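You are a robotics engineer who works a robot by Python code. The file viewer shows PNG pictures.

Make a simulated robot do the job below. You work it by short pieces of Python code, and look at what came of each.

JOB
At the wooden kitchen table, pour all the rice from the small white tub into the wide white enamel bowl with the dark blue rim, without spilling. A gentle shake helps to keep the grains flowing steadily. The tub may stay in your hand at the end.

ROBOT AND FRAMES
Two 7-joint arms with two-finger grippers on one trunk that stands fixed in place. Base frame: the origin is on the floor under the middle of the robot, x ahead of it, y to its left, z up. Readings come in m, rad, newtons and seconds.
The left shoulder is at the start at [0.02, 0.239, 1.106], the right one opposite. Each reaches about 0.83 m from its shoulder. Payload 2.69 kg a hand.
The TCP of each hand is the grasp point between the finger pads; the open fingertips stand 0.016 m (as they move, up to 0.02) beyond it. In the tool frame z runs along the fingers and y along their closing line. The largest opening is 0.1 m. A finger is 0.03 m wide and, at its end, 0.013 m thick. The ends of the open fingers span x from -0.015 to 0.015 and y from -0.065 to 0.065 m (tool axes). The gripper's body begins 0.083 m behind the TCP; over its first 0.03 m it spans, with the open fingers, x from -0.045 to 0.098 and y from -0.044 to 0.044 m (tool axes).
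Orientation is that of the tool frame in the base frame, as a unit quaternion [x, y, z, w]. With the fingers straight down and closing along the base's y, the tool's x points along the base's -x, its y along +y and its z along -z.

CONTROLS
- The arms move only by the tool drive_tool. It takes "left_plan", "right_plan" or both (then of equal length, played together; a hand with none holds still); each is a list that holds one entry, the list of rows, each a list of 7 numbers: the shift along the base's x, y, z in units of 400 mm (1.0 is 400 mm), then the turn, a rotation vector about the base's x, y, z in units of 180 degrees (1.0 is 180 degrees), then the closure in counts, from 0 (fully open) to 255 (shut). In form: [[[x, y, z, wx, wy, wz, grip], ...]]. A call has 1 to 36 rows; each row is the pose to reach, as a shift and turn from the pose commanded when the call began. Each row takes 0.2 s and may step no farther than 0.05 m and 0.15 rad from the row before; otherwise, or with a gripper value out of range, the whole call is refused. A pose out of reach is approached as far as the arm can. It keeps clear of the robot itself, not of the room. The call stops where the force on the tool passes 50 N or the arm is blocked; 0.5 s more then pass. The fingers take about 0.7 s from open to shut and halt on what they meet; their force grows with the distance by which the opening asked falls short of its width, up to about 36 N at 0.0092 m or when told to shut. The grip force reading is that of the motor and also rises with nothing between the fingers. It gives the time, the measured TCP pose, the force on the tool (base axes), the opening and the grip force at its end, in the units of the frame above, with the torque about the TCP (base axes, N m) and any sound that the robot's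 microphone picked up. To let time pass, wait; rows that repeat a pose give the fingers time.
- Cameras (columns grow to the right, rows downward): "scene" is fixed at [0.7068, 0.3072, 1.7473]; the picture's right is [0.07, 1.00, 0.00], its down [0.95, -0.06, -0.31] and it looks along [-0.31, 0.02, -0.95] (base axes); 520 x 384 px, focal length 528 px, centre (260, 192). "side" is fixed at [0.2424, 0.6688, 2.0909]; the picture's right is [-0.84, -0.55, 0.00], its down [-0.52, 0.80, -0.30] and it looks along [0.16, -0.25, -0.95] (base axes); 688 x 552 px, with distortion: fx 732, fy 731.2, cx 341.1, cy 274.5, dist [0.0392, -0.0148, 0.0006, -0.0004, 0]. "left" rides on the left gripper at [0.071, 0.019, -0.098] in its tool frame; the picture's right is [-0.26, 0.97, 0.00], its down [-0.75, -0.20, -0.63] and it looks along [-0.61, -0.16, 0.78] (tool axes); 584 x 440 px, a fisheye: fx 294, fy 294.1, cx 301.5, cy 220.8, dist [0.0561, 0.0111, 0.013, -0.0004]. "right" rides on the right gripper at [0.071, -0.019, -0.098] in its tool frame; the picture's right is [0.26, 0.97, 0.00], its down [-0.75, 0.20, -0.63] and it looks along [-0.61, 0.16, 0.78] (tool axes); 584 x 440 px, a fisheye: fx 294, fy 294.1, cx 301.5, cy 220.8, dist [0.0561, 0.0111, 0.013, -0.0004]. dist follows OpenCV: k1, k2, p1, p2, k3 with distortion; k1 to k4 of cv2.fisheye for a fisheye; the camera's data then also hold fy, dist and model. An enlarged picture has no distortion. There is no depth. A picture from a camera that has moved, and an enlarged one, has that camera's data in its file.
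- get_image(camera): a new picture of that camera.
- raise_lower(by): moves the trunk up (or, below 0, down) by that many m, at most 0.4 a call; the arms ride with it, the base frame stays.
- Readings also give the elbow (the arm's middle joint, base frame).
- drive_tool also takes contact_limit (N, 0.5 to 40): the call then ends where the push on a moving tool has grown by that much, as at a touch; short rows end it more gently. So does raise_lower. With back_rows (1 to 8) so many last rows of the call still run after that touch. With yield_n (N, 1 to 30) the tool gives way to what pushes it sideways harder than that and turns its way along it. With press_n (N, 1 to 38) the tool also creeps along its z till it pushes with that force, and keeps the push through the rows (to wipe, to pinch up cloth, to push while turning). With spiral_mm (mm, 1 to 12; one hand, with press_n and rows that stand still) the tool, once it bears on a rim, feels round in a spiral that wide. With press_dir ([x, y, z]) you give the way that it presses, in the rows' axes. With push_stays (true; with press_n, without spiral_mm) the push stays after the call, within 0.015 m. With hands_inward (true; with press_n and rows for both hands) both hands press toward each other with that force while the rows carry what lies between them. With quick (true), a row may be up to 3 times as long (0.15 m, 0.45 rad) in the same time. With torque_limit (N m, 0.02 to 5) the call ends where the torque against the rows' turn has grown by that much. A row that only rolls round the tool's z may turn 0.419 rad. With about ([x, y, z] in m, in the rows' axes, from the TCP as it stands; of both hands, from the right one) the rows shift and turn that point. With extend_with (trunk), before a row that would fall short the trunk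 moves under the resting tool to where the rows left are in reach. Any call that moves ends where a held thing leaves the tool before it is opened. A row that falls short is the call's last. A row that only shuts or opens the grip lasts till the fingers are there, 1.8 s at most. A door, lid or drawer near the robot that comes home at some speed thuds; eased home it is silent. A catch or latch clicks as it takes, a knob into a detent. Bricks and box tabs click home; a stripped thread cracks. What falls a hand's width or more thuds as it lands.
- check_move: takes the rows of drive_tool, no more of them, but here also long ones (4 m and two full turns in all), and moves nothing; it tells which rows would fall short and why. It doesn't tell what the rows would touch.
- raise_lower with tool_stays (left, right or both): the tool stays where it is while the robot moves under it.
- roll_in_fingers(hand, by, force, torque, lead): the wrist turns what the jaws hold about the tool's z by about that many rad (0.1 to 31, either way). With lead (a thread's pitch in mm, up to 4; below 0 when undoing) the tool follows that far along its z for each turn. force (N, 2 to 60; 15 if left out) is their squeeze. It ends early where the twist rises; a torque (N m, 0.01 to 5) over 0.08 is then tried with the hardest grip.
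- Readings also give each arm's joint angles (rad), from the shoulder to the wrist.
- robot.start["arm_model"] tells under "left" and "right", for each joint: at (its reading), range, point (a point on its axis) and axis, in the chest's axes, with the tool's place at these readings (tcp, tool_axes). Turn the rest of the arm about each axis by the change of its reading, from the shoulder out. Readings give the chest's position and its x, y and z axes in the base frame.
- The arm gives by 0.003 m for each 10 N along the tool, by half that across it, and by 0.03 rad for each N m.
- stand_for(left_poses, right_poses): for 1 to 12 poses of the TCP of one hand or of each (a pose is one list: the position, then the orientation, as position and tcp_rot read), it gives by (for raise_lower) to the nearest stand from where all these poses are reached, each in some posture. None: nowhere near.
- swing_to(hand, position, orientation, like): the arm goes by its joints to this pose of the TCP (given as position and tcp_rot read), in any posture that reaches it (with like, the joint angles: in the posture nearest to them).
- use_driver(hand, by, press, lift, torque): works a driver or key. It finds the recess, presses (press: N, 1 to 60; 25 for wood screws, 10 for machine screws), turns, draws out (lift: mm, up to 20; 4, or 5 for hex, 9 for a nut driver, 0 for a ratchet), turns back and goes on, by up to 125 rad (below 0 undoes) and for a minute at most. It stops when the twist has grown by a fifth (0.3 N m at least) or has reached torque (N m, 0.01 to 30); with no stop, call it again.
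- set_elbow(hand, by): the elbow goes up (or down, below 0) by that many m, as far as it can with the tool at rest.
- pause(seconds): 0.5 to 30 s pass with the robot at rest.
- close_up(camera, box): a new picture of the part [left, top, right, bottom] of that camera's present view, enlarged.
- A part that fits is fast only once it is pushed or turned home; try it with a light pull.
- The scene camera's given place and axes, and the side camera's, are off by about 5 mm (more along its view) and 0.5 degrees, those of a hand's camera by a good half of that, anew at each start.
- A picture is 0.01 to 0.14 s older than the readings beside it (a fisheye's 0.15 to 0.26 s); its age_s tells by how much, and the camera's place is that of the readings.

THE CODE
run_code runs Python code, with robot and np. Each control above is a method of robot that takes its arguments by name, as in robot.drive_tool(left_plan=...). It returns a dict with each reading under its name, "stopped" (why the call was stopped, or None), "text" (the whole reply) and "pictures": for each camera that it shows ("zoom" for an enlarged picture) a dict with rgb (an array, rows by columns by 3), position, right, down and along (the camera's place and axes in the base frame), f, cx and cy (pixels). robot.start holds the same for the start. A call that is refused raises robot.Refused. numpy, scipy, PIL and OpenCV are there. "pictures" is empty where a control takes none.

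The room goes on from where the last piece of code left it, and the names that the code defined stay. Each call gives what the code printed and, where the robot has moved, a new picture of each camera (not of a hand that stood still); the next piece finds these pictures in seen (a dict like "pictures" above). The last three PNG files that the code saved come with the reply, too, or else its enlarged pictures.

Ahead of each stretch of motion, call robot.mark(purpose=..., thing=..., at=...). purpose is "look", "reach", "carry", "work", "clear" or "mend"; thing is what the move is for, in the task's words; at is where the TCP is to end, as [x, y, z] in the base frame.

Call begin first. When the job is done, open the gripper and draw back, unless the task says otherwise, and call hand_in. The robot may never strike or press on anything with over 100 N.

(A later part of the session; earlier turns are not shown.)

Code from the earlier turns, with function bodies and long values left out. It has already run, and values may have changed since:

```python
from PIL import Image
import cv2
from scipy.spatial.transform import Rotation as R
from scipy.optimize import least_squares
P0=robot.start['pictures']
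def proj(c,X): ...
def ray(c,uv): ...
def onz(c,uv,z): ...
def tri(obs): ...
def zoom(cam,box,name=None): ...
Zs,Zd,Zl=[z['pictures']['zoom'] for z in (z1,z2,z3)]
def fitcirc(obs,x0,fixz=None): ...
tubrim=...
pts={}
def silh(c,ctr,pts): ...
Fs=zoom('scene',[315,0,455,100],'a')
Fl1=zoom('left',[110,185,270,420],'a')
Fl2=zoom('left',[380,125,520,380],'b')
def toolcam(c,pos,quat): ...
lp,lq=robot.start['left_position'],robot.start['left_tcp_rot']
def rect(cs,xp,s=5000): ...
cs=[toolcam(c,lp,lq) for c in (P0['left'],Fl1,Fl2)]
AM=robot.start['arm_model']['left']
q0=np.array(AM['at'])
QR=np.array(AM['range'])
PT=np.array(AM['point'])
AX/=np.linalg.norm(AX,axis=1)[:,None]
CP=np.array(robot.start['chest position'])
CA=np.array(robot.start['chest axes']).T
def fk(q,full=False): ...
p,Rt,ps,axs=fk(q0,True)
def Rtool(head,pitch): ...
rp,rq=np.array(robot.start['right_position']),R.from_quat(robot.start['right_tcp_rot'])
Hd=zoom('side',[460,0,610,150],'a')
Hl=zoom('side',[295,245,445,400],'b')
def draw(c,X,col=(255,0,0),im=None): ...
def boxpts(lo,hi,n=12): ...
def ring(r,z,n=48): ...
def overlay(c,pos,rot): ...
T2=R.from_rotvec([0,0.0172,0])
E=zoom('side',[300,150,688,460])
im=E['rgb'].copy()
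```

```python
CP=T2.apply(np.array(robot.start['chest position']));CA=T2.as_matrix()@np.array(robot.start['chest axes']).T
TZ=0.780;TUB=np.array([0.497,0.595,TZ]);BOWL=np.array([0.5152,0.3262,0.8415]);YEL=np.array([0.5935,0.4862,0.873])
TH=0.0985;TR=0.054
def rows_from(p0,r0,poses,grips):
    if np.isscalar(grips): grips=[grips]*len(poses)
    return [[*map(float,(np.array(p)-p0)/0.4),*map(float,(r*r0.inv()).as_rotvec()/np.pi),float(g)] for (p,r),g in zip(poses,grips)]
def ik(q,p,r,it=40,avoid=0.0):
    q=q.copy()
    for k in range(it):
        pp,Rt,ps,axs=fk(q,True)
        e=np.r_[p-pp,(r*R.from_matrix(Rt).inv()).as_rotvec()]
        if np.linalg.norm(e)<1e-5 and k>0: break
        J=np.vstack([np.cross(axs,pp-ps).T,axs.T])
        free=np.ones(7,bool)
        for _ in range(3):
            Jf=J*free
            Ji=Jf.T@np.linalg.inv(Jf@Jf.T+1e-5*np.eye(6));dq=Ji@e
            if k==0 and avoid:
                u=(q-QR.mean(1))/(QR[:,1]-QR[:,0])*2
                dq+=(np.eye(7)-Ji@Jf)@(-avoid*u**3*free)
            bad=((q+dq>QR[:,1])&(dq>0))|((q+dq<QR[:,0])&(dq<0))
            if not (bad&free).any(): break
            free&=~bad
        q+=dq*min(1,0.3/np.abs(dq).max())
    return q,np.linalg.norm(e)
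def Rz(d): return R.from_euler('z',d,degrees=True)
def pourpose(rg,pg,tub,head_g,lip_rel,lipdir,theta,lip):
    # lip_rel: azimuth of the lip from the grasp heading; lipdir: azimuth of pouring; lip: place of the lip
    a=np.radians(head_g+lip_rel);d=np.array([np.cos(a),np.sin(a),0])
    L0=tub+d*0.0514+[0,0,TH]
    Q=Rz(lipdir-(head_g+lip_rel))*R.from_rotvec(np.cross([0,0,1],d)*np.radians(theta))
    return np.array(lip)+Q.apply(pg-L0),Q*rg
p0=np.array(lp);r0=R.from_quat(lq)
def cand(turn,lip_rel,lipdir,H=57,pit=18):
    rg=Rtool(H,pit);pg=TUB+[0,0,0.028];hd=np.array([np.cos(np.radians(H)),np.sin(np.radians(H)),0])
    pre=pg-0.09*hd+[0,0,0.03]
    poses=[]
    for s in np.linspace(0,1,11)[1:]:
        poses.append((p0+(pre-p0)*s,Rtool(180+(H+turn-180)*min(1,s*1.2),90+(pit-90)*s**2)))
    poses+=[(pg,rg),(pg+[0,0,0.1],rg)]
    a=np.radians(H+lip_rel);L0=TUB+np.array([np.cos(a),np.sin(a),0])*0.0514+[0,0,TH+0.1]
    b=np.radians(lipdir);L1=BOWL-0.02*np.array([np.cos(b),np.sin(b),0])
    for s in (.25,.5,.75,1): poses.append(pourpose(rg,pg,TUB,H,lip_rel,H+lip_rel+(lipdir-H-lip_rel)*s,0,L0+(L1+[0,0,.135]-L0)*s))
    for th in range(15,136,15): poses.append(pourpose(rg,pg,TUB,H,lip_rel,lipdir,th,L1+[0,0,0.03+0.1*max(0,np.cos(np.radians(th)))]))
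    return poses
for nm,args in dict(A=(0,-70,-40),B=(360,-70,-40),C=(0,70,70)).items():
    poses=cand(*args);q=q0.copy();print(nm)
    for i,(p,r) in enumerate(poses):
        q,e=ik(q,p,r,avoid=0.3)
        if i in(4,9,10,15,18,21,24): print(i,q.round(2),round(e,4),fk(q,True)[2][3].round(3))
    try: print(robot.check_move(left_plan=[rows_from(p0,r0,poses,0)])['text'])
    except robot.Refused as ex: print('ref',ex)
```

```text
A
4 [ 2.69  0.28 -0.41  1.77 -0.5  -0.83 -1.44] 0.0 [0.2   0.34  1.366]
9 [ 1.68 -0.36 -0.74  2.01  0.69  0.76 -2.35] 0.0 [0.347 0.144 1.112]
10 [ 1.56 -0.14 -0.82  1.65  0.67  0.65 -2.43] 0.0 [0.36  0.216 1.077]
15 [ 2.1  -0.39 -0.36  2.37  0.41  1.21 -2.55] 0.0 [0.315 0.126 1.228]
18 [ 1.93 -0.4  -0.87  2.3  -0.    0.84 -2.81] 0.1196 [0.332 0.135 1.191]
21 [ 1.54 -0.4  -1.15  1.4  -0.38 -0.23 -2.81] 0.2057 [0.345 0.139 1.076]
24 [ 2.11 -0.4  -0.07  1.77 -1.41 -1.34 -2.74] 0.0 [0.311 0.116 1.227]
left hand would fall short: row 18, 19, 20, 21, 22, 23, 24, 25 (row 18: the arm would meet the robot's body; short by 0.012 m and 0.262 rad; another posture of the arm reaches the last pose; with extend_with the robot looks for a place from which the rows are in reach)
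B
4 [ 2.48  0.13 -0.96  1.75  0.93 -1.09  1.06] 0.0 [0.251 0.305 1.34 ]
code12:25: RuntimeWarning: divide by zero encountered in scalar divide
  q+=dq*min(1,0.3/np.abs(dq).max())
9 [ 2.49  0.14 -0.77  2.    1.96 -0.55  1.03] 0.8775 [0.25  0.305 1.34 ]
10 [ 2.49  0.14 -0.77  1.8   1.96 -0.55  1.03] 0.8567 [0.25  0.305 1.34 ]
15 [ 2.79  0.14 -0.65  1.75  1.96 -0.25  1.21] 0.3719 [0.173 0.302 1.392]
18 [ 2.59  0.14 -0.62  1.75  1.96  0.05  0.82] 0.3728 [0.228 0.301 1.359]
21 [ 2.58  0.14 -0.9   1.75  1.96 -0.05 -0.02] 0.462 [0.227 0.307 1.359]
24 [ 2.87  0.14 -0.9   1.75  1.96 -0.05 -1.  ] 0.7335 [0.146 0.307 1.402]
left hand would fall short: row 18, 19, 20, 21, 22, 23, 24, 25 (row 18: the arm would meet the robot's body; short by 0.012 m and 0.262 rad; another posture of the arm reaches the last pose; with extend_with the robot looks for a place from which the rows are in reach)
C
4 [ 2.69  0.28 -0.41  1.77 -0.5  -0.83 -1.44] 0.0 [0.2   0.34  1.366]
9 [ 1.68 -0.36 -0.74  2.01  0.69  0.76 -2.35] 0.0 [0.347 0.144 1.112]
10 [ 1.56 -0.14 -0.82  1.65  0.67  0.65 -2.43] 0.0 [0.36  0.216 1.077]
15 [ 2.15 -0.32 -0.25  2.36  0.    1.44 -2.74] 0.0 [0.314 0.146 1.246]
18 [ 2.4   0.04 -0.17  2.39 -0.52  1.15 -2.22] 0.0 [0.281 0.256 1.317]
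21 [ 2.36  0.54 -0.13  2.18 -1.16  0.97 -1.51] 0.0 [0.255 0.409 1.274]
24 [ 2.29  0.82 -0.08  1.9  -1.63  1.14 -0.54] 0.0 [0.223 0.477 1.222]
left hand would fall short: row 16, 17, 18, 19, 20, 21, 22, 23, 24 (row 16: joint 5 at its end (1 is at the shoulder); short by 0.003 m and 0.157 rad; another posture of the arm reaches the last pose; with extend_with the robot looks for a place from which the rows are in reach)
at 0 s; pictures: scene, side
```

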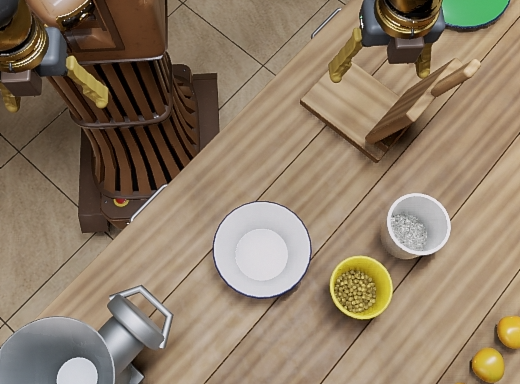

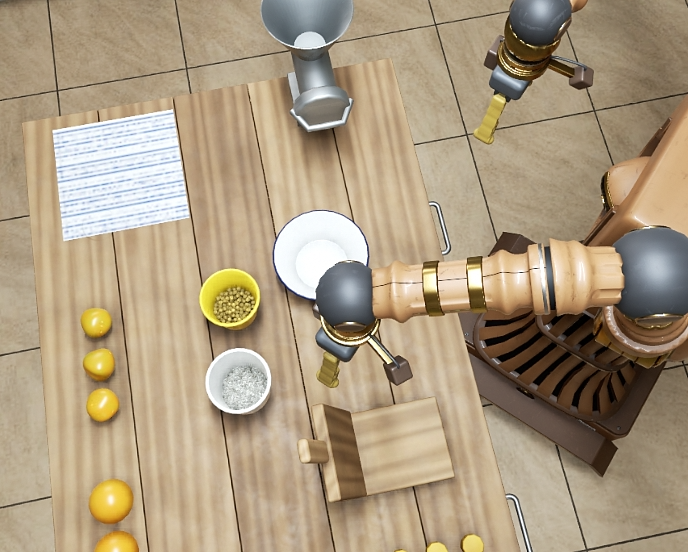

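```python
def swivel(q):
    ps=fk(q,True)[2];S,E_,W=ps[1],ps[3],ps[5]
    u=(W-S)/np.linalg.norm(W-S);up=np.array([0,0,1.])-u*u[2];up/=np.linalg.norm(up);lf=np.cross(up,u)
    return np.degrees(np.arctan2((E_-S)@lf,(E_-S)@up))  # 0 up, 90 out to the left
def iks(q,p,r,sw):
    def f(q):
        pp,Rt=fk(q);return np.r_[p-pp,0.3*(r*R.from_matrix(Rt).inv()).as_rotvec(),0.002*(swivel(q)-sw)]
    s=least_squares(f,q);return s.x,np.linalg.norm(s.fun)
def flip(q):
    q=q.copy();q[4]+=np.pi;q[5]*=-1;q[6]+=np.pi;q[4:]=(q[4:]+np.pi)%(2*np.pi)-np.pi;return q
# press as a point cloud
e1=np.array([0.719,0.695,0]);e2=np.array([-0.695,0.719,0])
A_=pts['lid_bot_near'][0];B_=pts['lid_top_near(-y)'][0]
PRESS=[A_+0.01*e1+(B_-A_-0.01*e1)*s+e2*w+e1*t for s in np.linspace(-0.2,1,14) for w in np.linspace(-.003,0.14,10) for t in(-.011,.011)]
Hh=pts['handle_top'][0]
PRESS+=[B_+e2*.069+(Hh-B_-e2*.069)*s+e2*w+e1*t for s in np.linspace(0,1,8) for w in(-.017,0,.017) for t in(-.009,.009)]
PRESS+=[np.array([0.2018,0.4238,0.80])+e1*a+e2*w for a in np.linspace(0,.2,12) for w in np.linspace(0,.14,8)]
PRESS=np.array(PRESS)
def segd(a,b,X):
    t=np.clip((X-a)@(b-a)/((b-a)@(b-a)),0,1);return np.linalg.norm(X-a-t[:,None]*(b-a),axis=1).min()
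def armclear(q):
    ps=fk(q,True)[2];return min(segd(ps[3],ps[5],PRESS)-0.04,segd(ps[1],ps[3],PRESS)-0.052)
poses=cand(0,-70,-40)
for sw in(0,20,40,60,80):
    print('swivel',sw);q=np.array([1.68,-0.36,-0.74,2.01,0.69,0.76,-2.35])
    for i in(9,10,11,15,18,21,24):
        q,e=iks(q,*poses[i],sw);print('  ',i,q.round(2),flip(q)[4:].round(2),round(e,4),fk(q,True)[2][3].round(3),round(armclear(q),3))
```

```text
swivel 0
   9 [ 2.    0.34 -0.15  2.01  0.62  1.29 -3.11] [-2.52 -1.29  0.03] 0.0 [0.327 0.35  1.2  ] 0.138
   10 [ 1.88  0.48 -0.14  1.65  0.53  1.1  -3.24] [-2.61 -1.1  -0.1 ] 0.0 [0.318 0.392 1.159] 0.085
   11 [ 2.2   0.42 -0.28  1.84  0.56  1.01 -3.3 ] [-2.58 -1.01 -0.16] 0.0 [0.292 0.378 1.249] 0.092
   15 [ 2.21  0.11 -0.08  2.37  0.37  1.42 -3.07] [-2.77 -1.42  0.07] 0.0 [0.315 0.278 1.268] 0.203
   18 [ 2.4   0.04 -0.04  2.37  0.8   1.1  -3.99] [-2.34 -1.1  -0.85] 0.0 [0.281 0.254 1.318] 0.259
   21 [ 2.26 -0.08  0.07  2.1   1.36  1.21 -4.96] [-1.78 -1.21 -1.82] 0.0 [0.308 0.211 1.281] 0.299
   24 [ 2.1  -0.19  0.11  1.77  1.56  1.56 -5.86] [-1.58 -1.56 -2.72] 0.0 [0.327 0.174 1.235] 0.34
swivel 20
   9 [ 2.02  0.62  0.05  2.01  0.5   1.46 -3.38] [-2.64 -1.46 -0.23] 0.0 [0.289 0.426 1.188] 0.138
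   10 [ 1.89  0.73  0.11  1.65  0.41  1.22 -3.5 ] [-2.73 -1.22 -0.35] 0.0 [0.279 0.451 1.148] 0.075
   11 [ 2.26  0.68 -0.08  1.84  0.5   1.16 -3.58] [-2.65 -1.16 -0.44] 0.0 [0.251 0.444 1.236] 0.089
   15 [ 2.21  0.42  0.08  2.37  0.29  1.53 -3.39] [-2.85 -1.53 -0.25] 0.0 [0.294 0.37  1.253] 0.203
   18 [ 2.39  0.35  0.12  2.37  0.79  1.34 -4.24] [-2.36 -1.34 -1.1 ] 0.0 [0.271 0.347 1.302] 0.259
   21 [ 2.21  0.21  0.26  2.1   1.22  1.51 -5.05] [-1.92 -1.51 -1.91] 0.0 [0.312 0.297 1.266] 0.295
   24 [ 2.05  0.06  0.34  1.77  1.35  1.83 -5.89] [-1.79 -1.83 -2.75] 0.0 [0.339 0.249 1.222] 0.326
swivel 40
   9 [ 1.95  0.9   0.31  2.01  0.34  1.58 -3.65] [-2.8  -1.58 -0.51] 0.0 [0.242 0.486 1.152] 0.111
   10 [ 1.79  0.97  0.43  1.65  0.26  1.31 -3.76] [-2.88 -1.31 -0.62] 0.0 [0.233 0.497 1.117] 0.056
   11 [ 2.24  0.95  0.15  1.84  0.39  1.28 -3.86] [-2.75 -1.28 -0.71] 0.0 [0.207 0.499 1.198] 0.076
   15 [ 2.15  0.73  0.27  2.37  0.19  1.61 -3.71] [-2.96 -1.61 -0.57] 0.0 [0.261 0.449 1.211] 0.167
   18 [ 2.31  0.66  0.31  2.37  0.71  1.56 -4.48] [-2.43 -1.56 -1.34] 0.0 [0.252 0.429 1.256] 0.211
   21 [ 2.1   0.48  0.49  2.1   1.05  1.79 -5.18] [-2.09 -1.79 -2.04] 0.0 [0.306 0.375 1.225] 0.227
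   24 [ 1.93  0.29  0.59  1.77  1.1   2.1  -6.  ] [-2.04 -2.1  -2.86] 0.0 [0.342 0.316 1.186] 0.256
swivel 60
   9 [ 1.68  1.15  0.75  2.01  0.15  1.66 -3.95] [-2.99 -1.66 -0.81] 0.0 [0.19  0.525 1.096] 0.101
   10 [ 1.47  1.16  0.96  1.65  0.1   1.35 -4.03] [-3.05 -1.35 -0.88] 0.0 [0.187 0.525 1.069] 0.045
   11 [ 2.05  1.2   0.55  1.84  0.26  1.37 -4.14] [-2.88 -1.37 -0.99] 0.0 [0.166 0.534 1.141] 0.063
   15 [ 1.95  1.02  0.58  2.37  0.06  1.65 -4.04] [-3.08 -1.65 -0.9 ] 0.0 [0.218 0.505 1.146] 0.117
   18 [ 2.11  0.94  0.61  2.37  0.58  1.76 -4.75] [-2.56 -1.76 -1.61] 0.0 [0.227 0.489 1.186] 0.139
   21 [ 1.89  0.71  0.8   2.11  0.83  2.05 -5.38] [-2.31 -2.05 -2.24] 0.0 [0.291 0.433 1.161] 0.149
   24 [ 1.74  0.48  0.9   1.77  0.76  2.32 -6.2 ] [-2.38 -2.32 -3.06] 0.0 [0.334 0.369 1.131] 0.181
swivel 80
   9 [ 0.93  1.26  1.65  2.01 -0.05  1.67 -4.25] [ 3.09 -1.67 -1.11] 0.0 [0.14  0.537 1.029] 0.101
   10 [ 0.82  1.21  1.81  1.65 -0.07  1.36 -4.3 ] [ 3.07 -1.36 -1.16] 0.0 [0.145 0.53  1.011] 0.043
   11 [ 1.24  1.35  1.55  1.84  0.11  1.43 -4.42] [-3.03 -1.43 -1.28] 0.0 [0.133 0.547 1.07 ] 0.058
   15 [ 1.38  1.21  1.26  2.37 -0.07  1.65 -4.38] [ 3.07 -1.65 -1.24] 0.0 [0.172 0.531 1.067] 0.11
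   18 [ 1.63  1.14  1.19  2.37  0.39  1.92 -5.06] [-2.75 -1.92 -1.91] 0.0 [0.199 0.52  1.101] 0.108
   21 [ 1.53  0.86  1.25  2.11  0.52  2.24 -5.67] [-2.63 -2.24 -2.53] 0.0 [0.268 0.466 1.082] 0.097
   24 [ 1.47  0.61  1.27  1.77  0.29  2.46 -6.56] [-2.85 -2.46  2.87] 0.0 [0.316 0.399 1.063] 0.124
at 0 s; pictures: none, as the robot has not moved
```

```python
from scipy.spatial import cKDTree
from scipy.spatial.transform import Slerp
from scipy.interpolate import PchipInterpolator
def solid(lo,hi,st=0.005):
    g=[np.linspace(lo[i],hi[i],max(2,int(np.ceil((hi[i]-lo[i])/st))+1)) for i in range(3)]
    X=np.stack(np.meshgrid(*g),-1).reshape(-1,3)
    return X[np.any(np.isclose(X,lo)|np.isclose(X,hi),1)]
def cone(r0_,r1_,z0,z1,n=14): return np.vstack([ring(r0_+(r1_-r0_)*s,z0+(z1-z0)*s,72) for s in np.linspace(0,1,n)])
fing=np.array([[x,sg*(yo-t),z] for sg in(-1,1) for z,yo in zip(np.linspace(-.083,.017,21),np.interp(np.linspace(-.083,.017,21),[-.083,-.06,0.005,.017],[.044,.045,.065,.065])) for x in(-.015,-.005,.005,.015) for t in(0,.013)])
HAND=dict(fing=fing,body=np.vstack([solid([-.022,-.044,-.125],[.022,.044,-.083]),solid([-.046,-.02,-.135],[-.022,.02,-.087]),cone(.041,.041,-.125,-.24)]),
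          cam=np.vstack([solid([.063,.004,-.127],[.099,.04,-.087]),np.linspace([.03,.008,-.135],[.08,.022,-.12],10)]))
PRESSD=np.array([A_+0.01*e1+(B_-A_-0.01*e1)*s+e2*w+e1*t for s in np.linspace(-0.2,1,40) for w in np.linspace(-.003,0.14,25) for t in(-.011,0,.011)]+list(PRESS)+[np.array([0.2018,0.4238,0.80])+e1*a for a in np.linspace(0,.2,40)])
SC=dict(press=cKDTree(PRESSD),bowl=cKDTree(np.vstack([cone(.05,.0845,-.06,0),ring(.0867,0,144),ring(.0845,.002,144),ring(.082,0,144),cone(0,.05,-.054,-.054)])+BOWL),
        yel=cKDTree(cone(.043,.0526,-.093,0)+YEL),grind=cKDTree(solid([.54,.05,.78],[.70,.19,.99],.01)),
        rhand=cKDTree(rq.apply(np.vstack(list(HAND.values()))*[1,-1,1])+rp))
TUBP=np.vstack([cone(.0435,.051,0,TH),ring(TR,TH,72),ring(.0514,TH+.003,72)])
def clear(X):
    d={k:t.query(X)[0].min() for k,t in SC.items()};d['table']=X[:,2].min()-TZ
    k=min(d,key=d.get);return f"{k} {d[k]:.3f}"
def report(poses,q,held=None,step=2,avoid=0.1):
    for i,(p,r) in enumerate(poses):
        q,e=ik(q,p,r,avoid=avoid)
        if i%step==step-1 or i==len(poses)-1:
            s=' | '.join(k+':'+clear(r.apply(X)+p) for k,X in HAND.items())
            if held is not None: s+=' | tub:'+clear(r.apply(held)+p)
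            print(i,p.round(3),q.round(2),'sw%.0f'%swivel(q),'arm %.3f'%armclear(q),s,'' if e<1e-3 else 'IKERR')
    return q
def steps(p0,r0,poses):
    a=[(p0,r0)]+list(poses)
    return max(np.linalg.norm(b[0]-c[0]) for b,c in zip(a,a[1:])).round(4),max((b[1]*c[1].inv()).magnitude() for b,c in zip(a,a[1:])).round(4)
def ease(n,a=0.2,b=0.25):
    t=(np.arange(n)+.5)/n;v=np.minimum(1,np.minimum(t/a,(1-t)/b));return np.cumsum(v)/v.sum()
def bez(P,s):
    P=[np.array(p,float) for p in P]
    while len(P)>1: P=[a+(b-a)*s for a,b in zip(P,P[1:])]
    return P[0]
def dirv(a): return np.array([np.cos(np.radians(a)),np.sin(np.radians(a)),0])
H=57;PIT=18
rg=Rtool(H,PIT);pg=TUB+[0,0,0.028];hd=dirv(H)
pre=pg-0.082*hd+[0,0,0.02]
sl=Slerp([0,1],R.concatenate([r0,rg]))
N=24
reach=[(bez([p0,[0.41,0.47,1.12],pre-0.035*hd+[0.015,0,0.07],pre],s),sl(min(1,s2))) for s,s2 in zip(ease(N,.25,.35),ease(N,.12,.45))]
print(steps(p0,r0,reach))
qpre=report(reach,q0.copy())
print('tub clearance',min(cKDTree(TUBP+TUB).query(r.apply(HAND['fing'])+p)[0].min() for p,r in reach))
qg=report([(pg,rg)],qpre)
print(robot.check_move(left_plan=[rows_from(p0,r0,reach+[(pg,rg)],0)])['text'])
```

```text
Traceback (most recent call last):
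  File "code14", line 45, in <module>
    print(steps(p0,r0,reach))
          ~~~~~^^^^^^^^^^^^^
  File "code14", line 31, in steps
    return max(np.linalg.norm(b[0]-c[0]) for b,c in zip(a,a[1:])).round(4),max((b[1]*c[1].inv()).magnitude() for b,c in zip(a,a[1:])).round(4)
                                                                           ^^^^^^^^^^^^^^^^^^^^^^^^^^^^^^^^^^^^^^^^^^^^^^^^^^^^^^^^^^^^^^^^
AttributeError: 'float' object has no attribute 'round'
at 0 s; pictures: none, as the robot has not moved
```

```python
def steps(p0,r0,poses):
    a=[(p0,r0)]+list(poses)
    return round(float(max(np.linalg.norm(b[0]-c[0]) for b,c in zip(a,a[1:]))),4),round(float(max((b[1]*c[1].inv()).magnitude() for b,c in zip(a,a[1:]))),4)
print(steps(p0,r0,reach))
qpre=report(reach,q0.copy())
print('tub clearance',min(cKDTree(TUBP+TUB).query(r.apply(HAND['fing'])+p)[0].min() for p,r in reach))
qg=report([(pg,rg)],qpre)
print(robot.check_move(left_plan=[rows_from(p0,r0,reach+[(pg,rg)],0)])['text'])
```

```text
(0.0253, 0.1365)
1 [0.353 0.489 1.146] [ 2.97  0.18 -0.59  1.61 -0.12 -1.29 -0.65] sw3 arm 0.257 fing:press 0.076 | body:press 0.167 | cam:press 0.175 
3 [0.363 0.486 1.138] [ 2.92  0.11 -0.55  1.65 -0.21 -1.22 -0.76] sw-2 arm 0.266 fing:press 0.084 | body:press 0.175 | cam:press 0.177 
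5 [0.379 0.484 1.117] [ 2.85  0.03 -0.51  1.72 -0.31 -1.08 -0.84] sw-8 arm 0.269 fing:press 0.100 | body:press 0.180 | cam:press 0.171 
7 [0.397 0.483 1.081] [ 2.76 -0.05 -0.48  1.82 -0.43 -0.88 -0.87] sw-13 arm 0.265 fing:press 0.110 | body:press 0.183 | cam:press 0.158 
9 [0.413 0.486 1.037] [ 2.62 -0.14 -0.48  1.92 -0.58 -0.65 -0.83] sw-21 arm 0.253 fing:press 0.079 | body:press 0.167 | cam:press 0.148 
11 [0.426 0.491 0.989] [ 2.41 -0.3  -0.57  2.   -0.74 -0.38 -0.71] sw-33 arm 0.225 fing:press 0.057 | body:press 0.137 | cam:press 0.141 
13 [0.436 0.499 0.941] [ 2.18 -0.39 -0.65  2.04 -1.54 -0.24  0.06] sw-43 arm 0.202 fing:press 0.045 | body:bowl 0.110 | cam:press 0.118 
15 [0.444 0.507 0.895] [ 2.06 -0.29 -0.56  2.04 -2.09 -0.5   0.47] sw-38 arm 0.184 fing:yel 0.033 | body:bowl 0.060 | cam:press 0.107 
17 [0.449 0.515 0.861] [ 1.95 -0.21 -0.52  2.01 -2.26 -0.71  0.51] sw-36 arm 0.166 fing:yel 0.028 | body:bowl 0.038 | cam:press 0.110 
19 [0.451 0.521 0.841] [ 1.87 -0.16 -0.51  1.98 -2.35 -0.85  0.51] sw-36 arm 0.151 fing:yel 0.028 | body:bowl 0.030 | cam:bowl 0.096 
21 [0.452 0.525 0.831] [ 1.83 -0.13 -0.5   1.97 -2.4  -0.92  0.49] sw-36 arm 0.136 fing:yel 0.029 | body:bowl 0.030 | cam:bowl 0.090 
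23 [0.452 0.526 0.828] [ 1.82 -0.11 -0.49  1.96 -2.42 -0.96  0.48] sw-35 arm 0.131 fing:table 0.028 | body:table 0.031 | cam:bowl 0.088 
tub clearance 0.02603937189505711
0 [0.497 0.595 0.808] [ 1.72  0.05 -0.56  1.65 -2.47 -0.82  0.4 ] sw-37 arm 0.085 fing:table 0.008 | body:table 0.011 | cam:yel 0.055 
left hand would fall short: row 13 (row 13: the arm would meet the robot's body; short by 0.02 m and 0.105 rad; another posture of the arm reaches the last pose; with extend_with the robot looks for a place from which the rows are in reach)
at 0 s; pictures: scene, side
```

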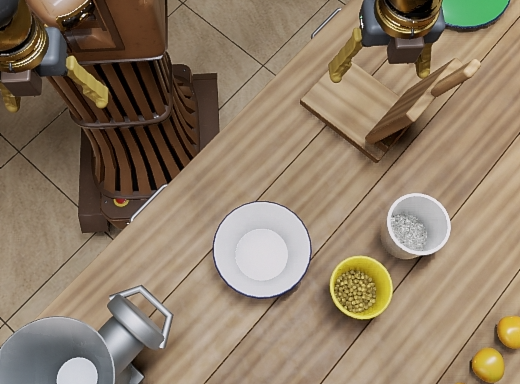

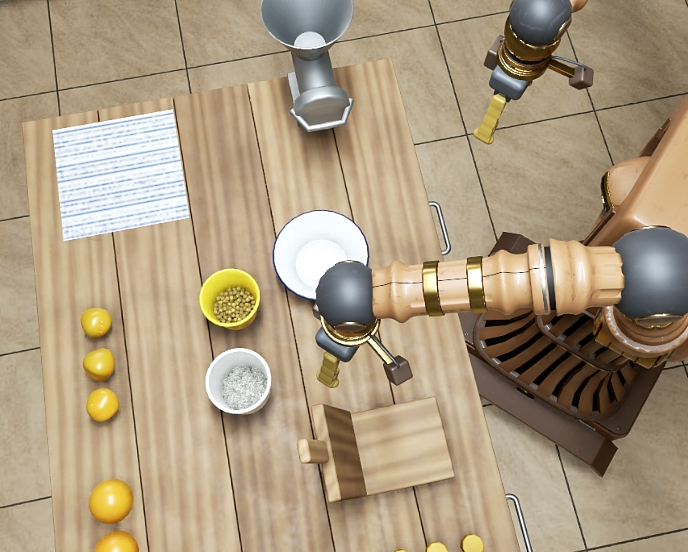

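```python
def jl(qa,qb,n=16,show=True):
    mn=9;out=[]
    for s in np.linspace(0,1,n+1)[1:]:
        q=qa+(qb-qa)*s;p,Rt=fk(q);r=R.from_matrix(Rt)
        X=r.apply(np.vstack(list(HAND.values())))+p
        out.append((round(s,2),p.round(3),clear(X),round(cKDTree(TUBP+TUB).query(X)[0].min(),3),round(armclear(q),3)))
    if show:
        for o in out: print('  ',*o)
    return min(float(o[2].split()[1]) for o in out),min(o[3] for o in out)
qs=np.array([2.,0.34,-0.15,2.01,-2.52,-1.29,0.03])
for sw in(0,20):
    qb,_=iks(qs,pre,rg,sw);print(sw,qb.round(2));print(jl(q0,qb))
for (pp,hh,pt) in [([0.47,0.46,0.98],45,22),([0.48,0.42,0.96],35,22),([0.46,0.47,1.05],50,25),([0.47,0.44,0.92],40,20),([0.5,0.42,1.0],30,25)]:
    for sw in (0,15,30):
        qb,_=iks(qs,np.array(pp),Rtool(hh,pt),sw);print(pp,hh,pt,sw,qb.round(2),jl(q0,qb,show=False))
```

```text
0 [ 1.97  0.36 -0.14  1.96 -2.53 -1.28  0.02]
   0.06 [0.337 0.505 1.124] press 0.052 0.248 0.232
   0.12 [0.327 0.52  1.104] press 0.032 0.236 0.214
   0.19 [0.319 0.536 1.088] press 0.016 0.227 0.198
   0.25 [0.314 0.552 1.076] press 0.004 0.22 0.185
   0.31 [0.314 0.567 1.066] press 0.003 0.212 0.175
   0.38 [0.317 0.581 1.056] press 0.003 0.202 0.17
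   0.44 [0.326 0.593 1.046] press 0.009 0.181 0.16
   0.5 [0.338 0.602 1.034] press 0.017 0.158 0.145
   0.56 [0.353 0.608 1.02 ] press 0.003 0.135 0.135
   0.62 [0.37  0.61  1.003] press 0.001 0.112 0.128
   0.69 [0.388 0.608 0.982] press 0.001 0.09 0.127
   0.75 [0.406 0.601 0.957] press 0.001 0.066 0.129
   0.81 [0.423 0.59  0.929] press 0.011 0.04 0.131
   0.88 [0.437 0.573 0.897] press 0.028 0.005 0.132
   0.94 [0.447 0.552 0.863] yel 0.044 0.002 0.134
   1.0 [0.452 0.526 0.828] table 0.028 0.032 0.131
(0.001, np.float64(0.002))
20 [ 1.98  0.63  0.07  1.96 -2.66 -1.44 -0.24]
   0.06 [0.337 0.503 1.12 ] press 0.052 0.243 0.228
   0.12 [0.326 0.517 1.097] press 0.034 0.227 0.207
   0.19 [0.318 0.532 1.077] press 0.017 0.213 0.189
   0.25 [0.313 0.547 1.061] press 0.000 0.201 0.175
   0.31 [0.312 0.562 1.047] press 0.001 0.188 0.166
   0.38 [0.315 0.576 1.033] press 0.001 0.173 0.161
   0.44 [0.323 0.588 1.019] press 0.019 0.156 0.147
   0.5 [0.334 0.598 1.005] press 0.022 0.134 0.133
   0.56 [0.348 0.604 0.988] press 0.004 0.109 0.125
   0.62 [0.364 0.606 0.969] press 0.000 0.081 0.121
   0.69 [0.382 0.604 0.948] press 0.000 0.052 0.122
   0.75 [0.399 0.598 0.926] press 0.002 0.026 0.124
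   0.81 [0.416 0.587 0.902] press 0.010 0.009 0.126
   0.88 [0.43  0.571 0.877] press 0.026 0.002 0.128
   0.94 [0.443 0.551 0.852] press 0.043 0.003 0.13
   1.0 [0.452 0.526 0.828] table 0.028 0.032 0.131
(0.0, np.float64(0.002))
[0.47, 0.46, 0.98] 45 22 0 [ 2.52  0.17 -0.23  2.28 -2.59 -1.01 -0.12] (0.016, np.float64(0.095))
[0.47, 0.46, 0.98] 45 22 15 [ 2.56  0.4  -0.11  2.28 -2.57 -1.14 -0.35] (0.004, np.float64(0.095))
[0.47, 0.46, 0.98] 45 22 30 [ 2.58  0.63  0.01  2.28 -2.58 -1.27 -0.57] (0.001, np.float64(0.095))
[0.48, 0.42, 0.96] 35 22 0 [ 2.46  0.16 -0.19  2.32 -2.76 -1.08 -0.04] (0.016, np.float64(0.094))
[0.48, 0.42, 0.96] 35 22 15 [ 2.49  0.39 -0.07  2.32 -2.74 -1.18 -0.3 ] (0.002, np.float64(0.093))
[0.48, 0.42, 0.96] 35 22 30 [ 2.5   0.62  0.05  2.32 -2.74 -1.28 -0.54] (0.001, np.float64(0.087))
[0.46, 0.47, 1.05] 50 25 0 [ 2.77  0.11 -0.26  2.27 -2.34 -0.77 -0.37] (0.038, np.float64(0.159))
[0.46, 0.47, 1.05] 50 25 15 [ 2.81  0.34 -0.14  2.27 -2.29 -0.95 -0.58] (0.022, np.float64(0.159))
[0.46, 0.47, 1.05] 50 25 30 [ 2.84  0.56 -0.03  2.27 -2.29 -1.14 -0.77] (0.013, np.float64(0.156))
[0.47, 0.44, 0.92] 40 20 0 [ 2.3   0.2  -0.17  2.27 -2.71 -1.23  0.  ] (0.005, np.float64(0.065))
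[0.47, 0.44, 0.92] 40 20 15 [ 2.33  0.43 -0.05  2.27 -2.73 -1.33 -0.23] (0.0, np.float64(0.064))
[0.47, 0.44, 0.92] 40 20 30 [ 2.32  0.66  0.08  2.27 -2.78 -1.42 -0.46] (0.0, np.float64(0.056))
[0.5, 0.42, 1.0] 30 25 0 [ 2.62  0.15 -0.24  2.28 -2.85 -0.84 -0.1 ] (0.018, np.float64(0.117))
[0.5, 0.42, 1.0] 30 25 15 [ 2.66  0.37 -0.13  2.28 -2.75 -0.92 -0.39] (0.015, np.float64(0.117))
[0.5, 0.42, 1.0] 30 25 30 [ 2.68  0.6  -0.01  2.28 -2.69 -1.02 -0.66] (0.008, np.float64(0.11))
at 0 s; pictures: none, as the robot has not moved
```

```python
rice=[(Zs,[(178,143),(225,133),(272,157),(301,205),(290,262)]),(Zd,[(253,320),(275,250),(360,203),(440,222),(290,408)]),(Zl,[(145,355),(210,366),(285,328),(318,270)])]
for (c,pp),o in zip(rice,tubrim):
    ctr=fitcirc([o],[.55,.55,.9,.05],0.8786)[0][:2]
    s=least_squares(lambda p:[np.linalg.norm(onz(c,uv,p[0])[:2]-ctr)-p[1] for uv in pp],[.8,.04]);print('rice z,r',s.x.round(4))
ALLH=np.vstack(list(HAND.values()))
held=rg.inv().apply(TUBP+TUB-pg)
def mind(X): return min(min(t.query(X)[0].min() for t in SC.values()),X[:,2].min()-TZ)
for lr,ld in[(-90,-70),(-70,-60),(-55,-50)]:
    out=[]
    for th in(45,60,75,90,105,120,135,150):
        for dz in np.arange(0.11,-0.02,-0.004):
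            p,r=pourpose(rg,pg,TUB,H,lr,ld,th,BOWL-0.02*dirv(ld)+[0,0,dz])
            X=r.apply(np.vstack([ALLH,held]))+p
            if mind(X)<0.012: break
        out.append((th,round(float(dz+.004),3)))
    print(lr,ld,out)
```

```text
rice z,r [0.7845 0.0438]
rice z,r [0.7887 0.0417]
rice z,r [0.7911 0.0421]
-90 -70 [(45, 0.086), (60, 0.07), (75, 0.046), (90, 0.03), (105, 0.018), (120, 0.034), (135, 0.05), (150, 0.062)]
-70 -60 [(45, 0.086), (60, 0.07), (75, 0.05), (90, 0.034), (105, 0.018), (120, 0.014), (135, 0.03), (150, 0.046)]
-55 -50 [(45, 0.086), (60, 0.066), (75, 0.046), (90, 0.03), (105, 0.014), (120, -0.002), (135, 0.018), (150, 0.034)]
at 0 s; pictures: none, as the robot has not moved
```

```python
def carry_fn(rg,pg,tub,H,lr,ld,th_end=85):
    L0=tub+dirv(H+lr)*0.0514+[0,0,TH]
    pe,re=pourpose(rg,pg,tub,H,lr,ld,th_end,BOWL-0.022*dirv(ld)+[0,0,0.042])
    def f(s):
        p=bez([pg,pg+[0,0,0.09],pg+[-0.035,-0.07,0.135],pe+[0,0.01,0.01],pe],s)
        u=np.clip((s-0.12)/0.88,0,1);w=u*u*(3-2*u)
        th=th_end*(0.5*w+0.5*u*u)
        r=pourpose(rg,pg,tub,H,lr,H+lr+(ld-H-lr)*w,th,L0)[1]
        return p,r
    return f
def pour_fn(rg,pg,tub,H,lr,ld):
    dz=PchipInterpolator([85,95,105,120,135,150],[.042,.03,.02,.016,.026,.042])
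    return lambda th:pourpose(rg,pg,tub,H,lr,ld,th,BOWL-0.022*dirv(ld)+[0,0,float(dz(th))])
def reach_fn(kind,c1,c2):
    def f(s):
        p=bez([p0,c1,c2,pre],s)
        if kind[0]=='sl': r=sl(min(1,1-(1-s)**kind[1]))
        else:
            r=Rtool(180+(H-180)*(1-(1-s)**kind[1]),90+(PIT-90)*(s**kind[2] if kind[2]>0 else 1-(1-s)**-kind[2]))
            r=R.from_rotvec((r0*Rtool(180,90).inv()).as_rotvec()*(1-s))*r
        return p,r
    return f
for kind in[('sl',1),('sl',1.6),('sl',2.5),('yp',1,1),('yp',1.5,1),('yp',2,1.5),('yp',1.5,-1.5),('yp',1,-2)]:
  for lr,ld in[(-60,-55)]:
    f=reach_fn(kind,[0.45,0.52,1.16],pre-0.03*hd+[0.02,0,0.12])
    cf=carry_fn(rg,pg,TUB,H,lr,ld);pf=pour_fn(rg,pg,TUB,H,lr,ld)
    poses=[f(s) for s in np.linspace(0,1,17)[1:]]+[(pg,rg)]+[cf(s) for s in np.linspace(0,1,13)[1:]]+[pf(t) for t in range(95,146,10)]
    q=q0.copy();o=[]
    for i,(p,r) in enumerate(poses):
        q,e=ik(q,p,r,avoid=0.1)
        if i in(15,28,34): o.append((q[4:].round(1).tolist(),round(swivel(q))))
    print(kind,lr,ld,o,'clr %.3f'%min(mind(r.apply(ALLH)+p) for p,r in poses[:16]),robot.check_move(left_plan=[rows_from(p0,r0,poses,0)])['text'][:170])
```

```text
('sl', 1) -60 -55 [([-2.4, -0.9, 0.6], -41), ([-2.3, -0.6, -1.4], -28), ([-1.5, -1.3, -2.9], -15)] clr 0.024 left hand would fall short: row 11 (row 11: the arm would meet the robot's body; short by 0.009 m and 0.052 rad; another posture of the arm reaches the last pose; with ex
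('sl', 1.6) -60 -55 [([-2.4, -1.0, 0.4], -32), ([-2.3, -0.6, -1.4], -27), ([-1.5, -1.3, -2.9], -16)] clr 0.025 left hand would fall short: row 9 (row 9: the arm would meet the robot's body; short by 0.015 m and 0.087 rad; another posture of the arm reaches the last pose; with exte
('sl', 2.5) -60 -55 [([-2.4, -1.1, 0.3], -25), ([-2.3, -0.6, -1.4], -28), ([-1.5, -1.3, -2.9], -15)] clr 0.025 left hand would fall short: row 7 (row 7: the arm would meet the robot's body; short by 0.005 m and 0.035 rad; another posture of the arm reaches the last pose; with exte
('yp', 1, 1) -60 -55 [([-2.4, -0.9, 0.5], -40), ([-2.3, -0.6, -1.4], -28), ([-1.5, -1.3, -2.9], -16)] clr 0.026 left hand would fall short: row 13 (row 13: the arm would meet the other arm; short by 0.014 m and 0.07 rad; another posture of the arm reaches the last pose; with extend
('yp', 1.5, 1) -60 -55 [([-2.4, -1.1, 0.3], -24), ([-2.3, -0.6, -1.4], -27), ([-1.5, -1.3, -2.9], -16)] clr 0.024 left hand would fall short: row 12 (row 12: the arm would meet the robot's body; short by 0.015 m and 0.07 rad; another posture of the arm reaches the last pose; with ext
('yp', 2, 1.5) -60 -55 [([0.7, 0.7, -2.3], -61), ([-0.7, 0.2, -2.9], -56), ([-1.5, -1.3, -2.9], -16)] clr 0.024 left hand would fall short: row 25, 26, 27, 28, 29, 30, 31, 32, 33, 34, 35 (row 25: the arm would meet the robot's body; short by 0.021 m and 5.655 rad; another posture o
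('yp', 1.5, -1.5) -60 -55 [([-2.4, -1.0, 0.4], -33), ([-2.3, -0.6, -1.4], -27), ([-1.5, -1.3, -2.9], -16)] clr 0.024 left hand would fall short: row 11 (row 11: the arm would meet the robot's body; short by 0.006 m and 0.035 rad; another posture of the arm reaches the last pose; with ex
('yp', 1, -2) -60 -55 [([-2.4, -0.8, 0.6], -46), ([-2.3, -0.6, -1.4], -25), ([-1.5, -1.3, -2.9], -16)] clr 0.026 left hand would fall short: row 12 (row 12: the arm would meet the other arm; short by 0.009 m and 0.052 rad; another posture of the arm reaches the last pose; with exten
at 0 s; pictures: scene, side
```

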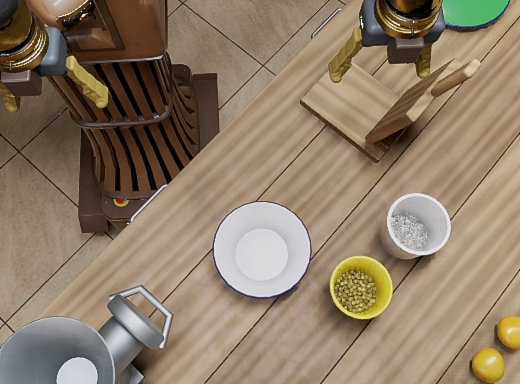

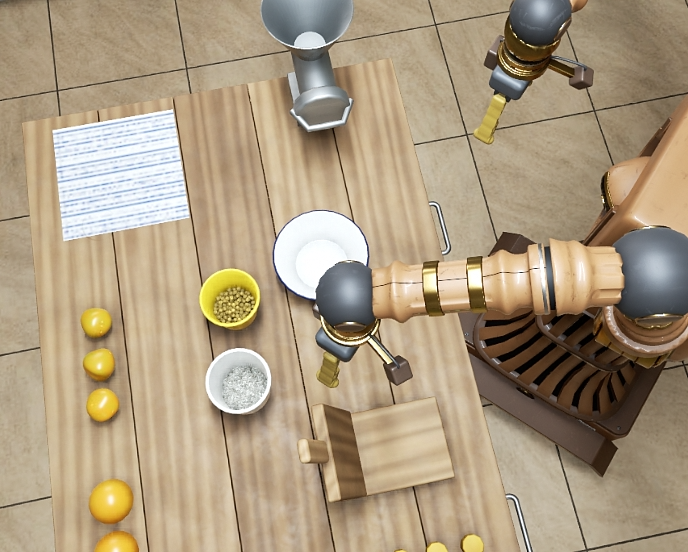

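```python
import time
rng=np.random.default_rng(0);res=[];tubtree=cKDTree(TUBP+TUB);SUB=ALLH[::3]
t0=time.time()
while time.time()-t0<25:
    kind=('yp',rng.uniform(1,2.2),-rng.uniform(1.3,4)) if rng.random()<.75 else ('sl',rng.uniform(1.5,3.5))
    c1=[rng.uniform(.42,.58),rng.uniform(.48,.66),rng.uniform(1.1,1.3)];c2=pre+[rng.uniform(-.02,.04),rng.uniform(-.04,.03),rng.uniform(.08,.25)]
    f=reach_fn(kind,c1,c2);poses=[f(s) for s in np.linspace(0,1,17)[1:]]
    Xs=np.vstack([r.apply(SUB)+p for p,r in poses])
    cl=min(SC['press'].query(Xs,distance_upper_bound=.08)[0].min(),.08);ct=min(tubtree.query(Xs,distance_upper_bound=.05)[0].min(),.05)
    if cl<0.035 or ct<0.016: continue
    q=q0.copy();j2=[]
    for p,r in poses: q,e=ik(q,p,r,avoid=0.05);j2.append(q[1])
    L=sum(np.linalg.norm(a[0]-b[0]) for a,b in zip([(p0,)]+poses,poses))
    res.append((min(j2),L,kind,c1,c2,cl,ct))
res.sort(key=lambda x:-(x[0]-1.0*x[1]));print(len(res))
for x in res[:8]:
    f=reach_fn(*x[2:5])
    poses=[f(s) for s in np.linspace(0,1,17)[1:]]+[(pg,rg)]+[cf(s) for s in np.linspace(0,1,13)[1:]]+[pf(t) for t in range(95,146,10)]
    print(np.round(x[:2],3),x[2],np.round(x[3],3),np.round(x[4],3),np.round(x[5:],3),robot.check_move(left_plan=[rows_from(p0,r0,poses,0)])['text'][:150])
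```

```text
897
[-0.142  0.415] ('yp', 2.170533631626582, -1.306018320257777) [0.522 0.586 1.165] [0.462 0.548 0.957] [0.044 0.02 ] left hand would fall short: row 25, 26, 27, 28, 29, 30, 31, 32, 33, 34, 35 (row 25: the arm would meet the robot's body; short by 0.021 m and 5.603 ra
[-0.17   0.448] ('yp', 2.108842734153739, -1.3869550045901575) [0.565 0.597 1.219] [0.444 0.551 0.917] [0.05  0.019] left hand would fall short: row 25, 26, 27, 28, 29, 30, 31, 32, 33, 34, 35 (row 25: the arm would meet the robot's body; short by 0.022 m and 5.637 ra
[-0.204  0.423] ('yp', 2.087107068212839, -1.6877224070929353) [0.517 0.573 1.18 ] [0.441 0.529 1.065] [0.037 0.028] left hand would fall short: row 11 (row 11: the arm would meet the robot's body; short by 0.023 m and 0.087 rad; another posture of the arm reaches th
[-0.257  0.371] ('yp', 1.9808873222009313, -1.4570119632494216) [0.427 0.496 1.135] [0.477 0.533 1.042] [0.04  0.026] left hand would fall short: row 11 (row 11: the arm would meet the robot's body; short by 0.015 m and 0.07 rad; another posture of the arm reaches the
[-0.217  0.413] ('yp', 2.1906014638430737, -1.3428021259139102) [0.479 0.54  1.181] [0.484 0.517 1.058] [0.052 0.025] left hand would fall short: row 11 (row 11: the arm would meet the robot's body; short by 0.01 m and 0.035 rad; another posture of the arm reaches the
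[-0.234  0.398] ('yp', 2.047527424972131, -1.443076500236465) [0.552 0.55  1.106] [0.44  0.519 0.984] [0.049 0.029] left hand would fall short: row 11 (row 11: the arm would meet the robot's body; short by 0.021 m and 0.105 rad; another posture of the arm reaches th
[-0.238  0.393] ('yp', 1.791741691273862, -1.7047245195467897) [0.491 0.567 1.143] [0.473 0.552 0.927] [0.039 0.019] left hand would fall short: row 11 (row 11: the arm would meet the other arm; short by 0.02 m and 0.087 rad; another posture of the arm reaches the la
[-0.18   0.465] ('yp', 2.1805479078394843, -1.561196672097596) [0.539 0.609 1.251] [0.447 0.539 0.995] [0.042 0.025] left hand would fall short: row 11 (row 11: the arm would meet the robot's body; short by 0.027 m and 0.087 rad; another posture of the arm reaches th
at 0 s; pictures: scene, side
```

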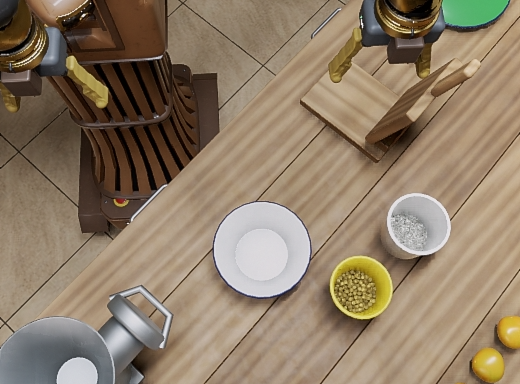

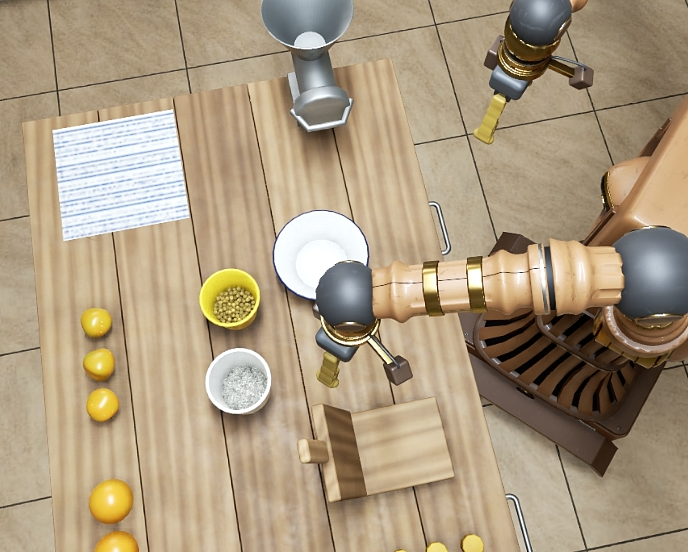

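```python
t0=time.time();good=[];n=0
order=rng.permutation(len(res))
for i in order:
    x=res[i]
    if x[1]>0.50: continue
    f=reach_fn(*x[2:5])
    poses=[f(s) for s in np.linspace(0,1,17)[1:]]+[(pg,rg)]+[cf(s) for s in np.linspace(0,1,13)[1:]]+[pf(t) for t in range(95,146,10)]
    t=robot.check_move(left_plan=[rows_from(p0,r0,poses,0)])['text'];n+=1
    if 'fall short' not in t or 'no row' in t:
        good.append(x);print(np.round(x[:2],3),x[2][0],np.round(x[2][1:],2),np.round(x[3],3),np.round(x[4],3),np.round(x[5:],3),t[:80])
    if time.time()-t0>40: break
print(n,len(good))
```

```text
[-0.269  0.421] yp [ 1.98 -2.35] [0.495 0.634 1.112] [0.483 0.541 1.073] [0.047 0.024] every row is in reach
[-0.363  0.45 ] yp [ 1.79 -3.54] [0.545 0.502 1.266] [0.461 0.533 0.921] [0.053 0.026] every row is in reach
[-0.38   0.375] sl [2.99] [0.452 0.495 1.134] [0.462 0.511 1.049] [0.044 0.03 ] every row is in reach
[-0.329  0.437] yp [ 1.11 -2.23] [0.45  0.614 1.228] [0.463 0.487 1.072] [0.043 0.03 ] every row is in reach
[-0.362  0.437] yp [ 1.35 -1.71] [0.494 0.551 1.252] [0.455 0.519 1.005] [0.042 0.029] every row is in reach
[-0.398  0.467] yp [ 1.36 -1.95] [0.553 0.483 1.23 ] [0.49 0.49 1.06] [0.053 0.028] every row is in reach
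[-0.317  0.419] sl [1.7] [0.53  0.58  1.186] [0.446 0.51  0.975] [0.043 0.03 ] every row is in reach
20 7
at 0 s; pictures: scene, side
```

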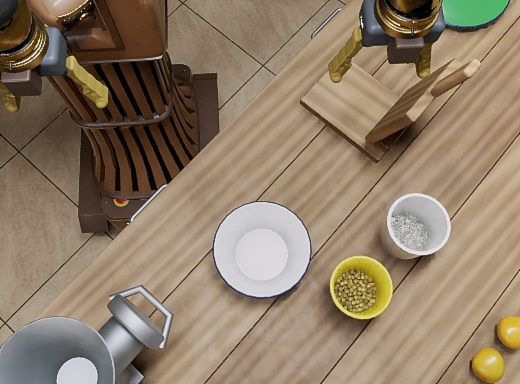

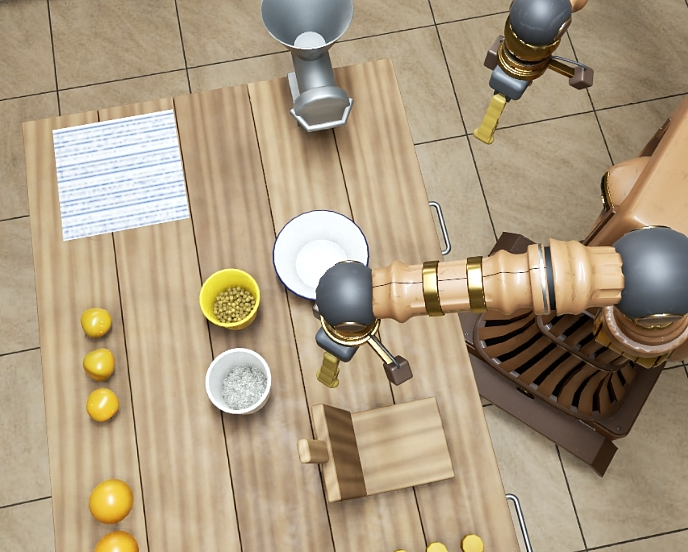

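```python
def retime(f,N,dp=0.035,dr=0.13,a=0.15,b=0.25):
    S=np.linspace(0,1,301);Q=[f(s) for s in S]
    c=np.r_[0,np.cumsum([np.hypot(np.linalg.norm(y[0]-x[0])/dp,(y[1]*x[1].inv()).magnitude()/dr) for x,y in zip(Q,Q[1:])])]
    return [f(float(np.interp(u*c[-1],c,S))) for u in ease(N,a,b)]
cands=[(('sl',3.0),[0.452,0.495,1.134],[0.462,0.511,1.049]),(('sl',2.6),[0.48,0.53,1.16],[0.462,0.511,1.05]),(('sl',2.2),[0.50,0.56,1.18],[0.455,0.511,1.02]),(('sl',1.7),[0.53,0.58,1.186],[0.446,0.51,0.975])]
RE=[]
for c in cands:
    reach=retime(reach_fn(*c),26);RE.append(reach)
    poses=reach+[(pg,rg)]+[cf(s) for s in np.linspace(0,1,7)[1:]]+[pf(t) for t in (105,125,145)]
    Xs=np.vstack([r.apply(ALLH)+p for p,r in reach])
    print(c,steps(p0,r0,reach),{k:round(t.query(Xs)[0].min(),3) for k,t in SC.items()},round(tubtree.query(Xs)[0].min(),3),robot.check_move(left_plan=[rows_from(p0,r0,poses,0)])['text'][:150])
```

```text
(('sl', 3.0), [0.452, 0.495, 1.134], [0.462, 0.511, 1.049]) (0.0393, 0.1471) {'press': np.float64(0.044), 'bowl': np.float64(0.032), 'yel': np.float64(0.025), 'grind': np.float64(0.208), 'rhand': np.float64(0.152)} 0.027 left hand would fall short: row 15 (row 15: the arm would meet the robot's body; short by 0.014 m and 0.122 rad; another posture of the arm reaches th
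(('sl', 2.6), [0.48, 0.53, 1.16], [0.462, 0.511, 1.05]) (0.0385, 0.1449) {'press': np.float64(0.046), 'bowl': np.float64(0.032), 'yel': np.float64(0.024), 'grind': np.float64(0.206), 'rhand': np.float64(0.166)} 0.026 left hand would fall short: row 15 (row 15: the arm would meet the robot's body; short by 0.003 m and 0.017 rad; another posture of the arm reaches th
(('sl', 2.2), [0.5, 0.56, 1.18], [0.455, 0.511, 1.02]) (0.0355, 0.1406) {'press': np.float64(0.044), 'bowl': np.float64(0.032), 'yel': np.float64(0.025), 'grind': np.float64(0.201), 'rhand': np.float64(0.176)} 0.027 left hand would fall short: row 16 (row 16: the arm would meet the robot's body; short by 0.018 m and 0.105 rad; another posture of the arm reaches th
(('sl', 1.7), [0.53, 0.58, 1.186], [0.446, 0.51, 0.975]) (0.0295, 0.1327) {'press': np.float64(0.043), 'bowl': np.float64(0.032), 'yel': np.float64(0.026), 'grind': np.float64(0.186), 'rhand': np.float64(0.185)} 0.027 left hand would fall short: row 16 (row 16: the arm would meet the robot's body; short by 0.008 m and 0.035 rad; another posture of the arm reaches th
at 0 s; pictures: scene, side
```

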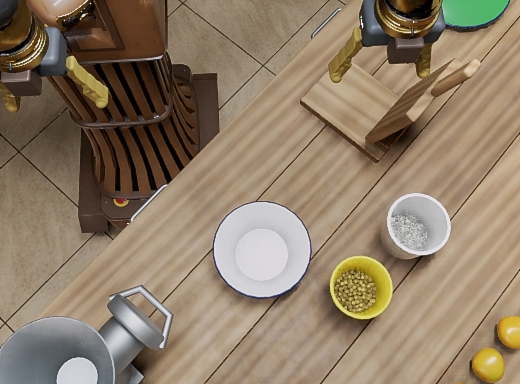

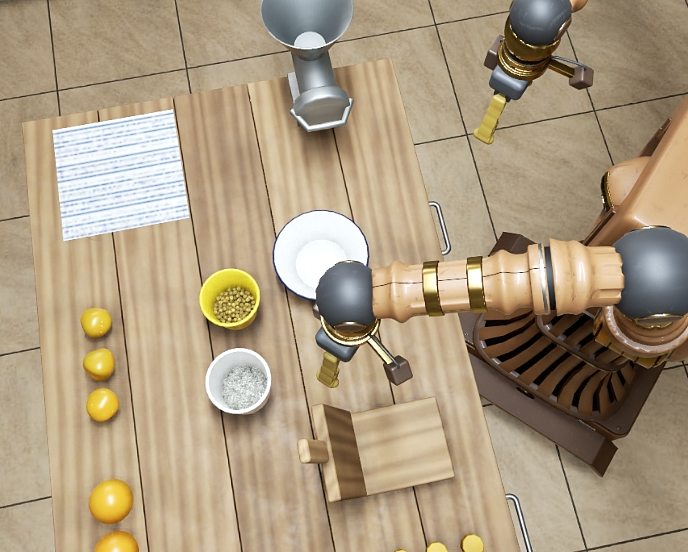

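```python
t0=time.time();sw_res=[]
while time.time()-t0<30:
    pp=np.array([rng.uniform(.44,.52),rng.uniform(.42,.53),rng.uniform(1.0,1.12)]);hh=rng.uniform(40,65);pt=rng.uniform(15,40);sw=rng.uniform(-5,20)
    qb,e=iks(np.array([2.77,0.11,-0.26,2.27,-2.34,-0.77,-0.37]),pp,Rtool(hh,pt),sw)
    if e>1e-4 or qb[0]>2.88 or qb[5]>-0.6 or qb[4]>-1.9 or qb[4]<-2.6 or qb[1]<0.03: continue
    PS=[fk(q0+(qb-q0)*s) for s in np.linspace(0,1,21)]
    Xs=np.vstack([SUB@Rt.T+p for p,Rt in PS]);cl=SC['press'].query(Xs,distance_upper_bound=.15)[0].min()
    L=sum(np.linalg.norm(a[0]-b[0]) for a,b in zip(PS,PS[1:]))+np.linalg.norm(pp-pre)
    if cl>0.045: sw_res.append((L,cl,pp,hh,pt,sw,qb))
sw_res.sort(key=lambda x:x[0])
for x in sw_res[:8]: print(*[np.round(v,3) for v in x])
jl(q0,sw_res[0][6])
```

```text
0.455 0.046 [0.456 0.467 1.043] 58.756 33.332 7.246 [ 2.789  0.2   -0.161  2.167 -1.907 -0.78  -0.719]
0.457 0.049 [0.455 0.444 1.033] 62.554 28.381 14.621 [ 2.71   0.278  0.009  2.189 -1.924 -1.075 -0.625]
0.458 0.045 [0.441 0.466 1.063] 61.362 29.154 11.894 [ 2.844  0.251 -0.103  2.218 -1.916 -0.948 -0.713]
0.46 0.045 [0.471 0.47  1.03 ] 59.627 31.712 2.663 [ 2.699  0.143 -0.18   2.12  -1.931 -0.758 -0.628]
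0.46 0.051 [0.451 0.423 1.006] 60.971 26.319 6.393 [ 2.62   0.133 -0.005  2.236 -1.967 -1.038 -0.423]
0.462 0.047 [0.476 0.445 1.004] 64.782 18.73 3.702 [ 2.488  0.107 -0.031  2.108 -1.972 -1.138 -0.376]
0.464 0.047 [0.48  0.481 1.021] 59.45 33.573 -3.095 [ 2.647  0.084 -0.257  2.066 -1.912 -0.624 -0.617]
0.465 0.052 [0.471 0.446 1.037] 64.887 19.899 1.487 [ 2.602  0.071 -0.064  2.131 -1.91  -1.053 -0.462]
   0.06 [0.343 0.499 1.136] press 0.063 0.257 0.245
   0.12 [0.338 0.507 1.127] press 0.053 0.251 0.24
   0.19 [0.335 0.516 1.119] press 0.045 0.245 0.235
   0.25 [0.334 0.524 1.113] press 0.040 0.24 0.231
   0.31 [0.336 0.531 1.108] press 0.039 0.234 0.228
   0.38 [0.34  0.537 1.104] press 0.043 0.229 0.227
   0.44 [0.347 0.541 1.1  ] press 0.050 0.223 0.227
   0.5 [0.355 0.544 1.097] press 0.059 0.217 0.228
   0.56 [0.366 0.544 1.093] press 0.070 0.21 0.23
   0.62 [0.378 0.541 1.089] press 0.063 0.203 0.233
   0.69 [0.391 0.536 1.084] press 0.058 0.196 0.237
   0.75 [0.405 0.528 1.078] press 0.053 0.188 0.241
   0.81 [0.419 0.518 1.071] press 0.052 0.18 0.243
   0.88 [0.433 0.504 1.063] press 0.057 0.173 0.243
   0.94 [0.445 0.487 1.054] press 0.067 0.166 0.245
   1.0 [0.456 0.467 1.043] press 0.081 0.158 0.247
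at 0 s; pictures: none, as the robot has not moved
```

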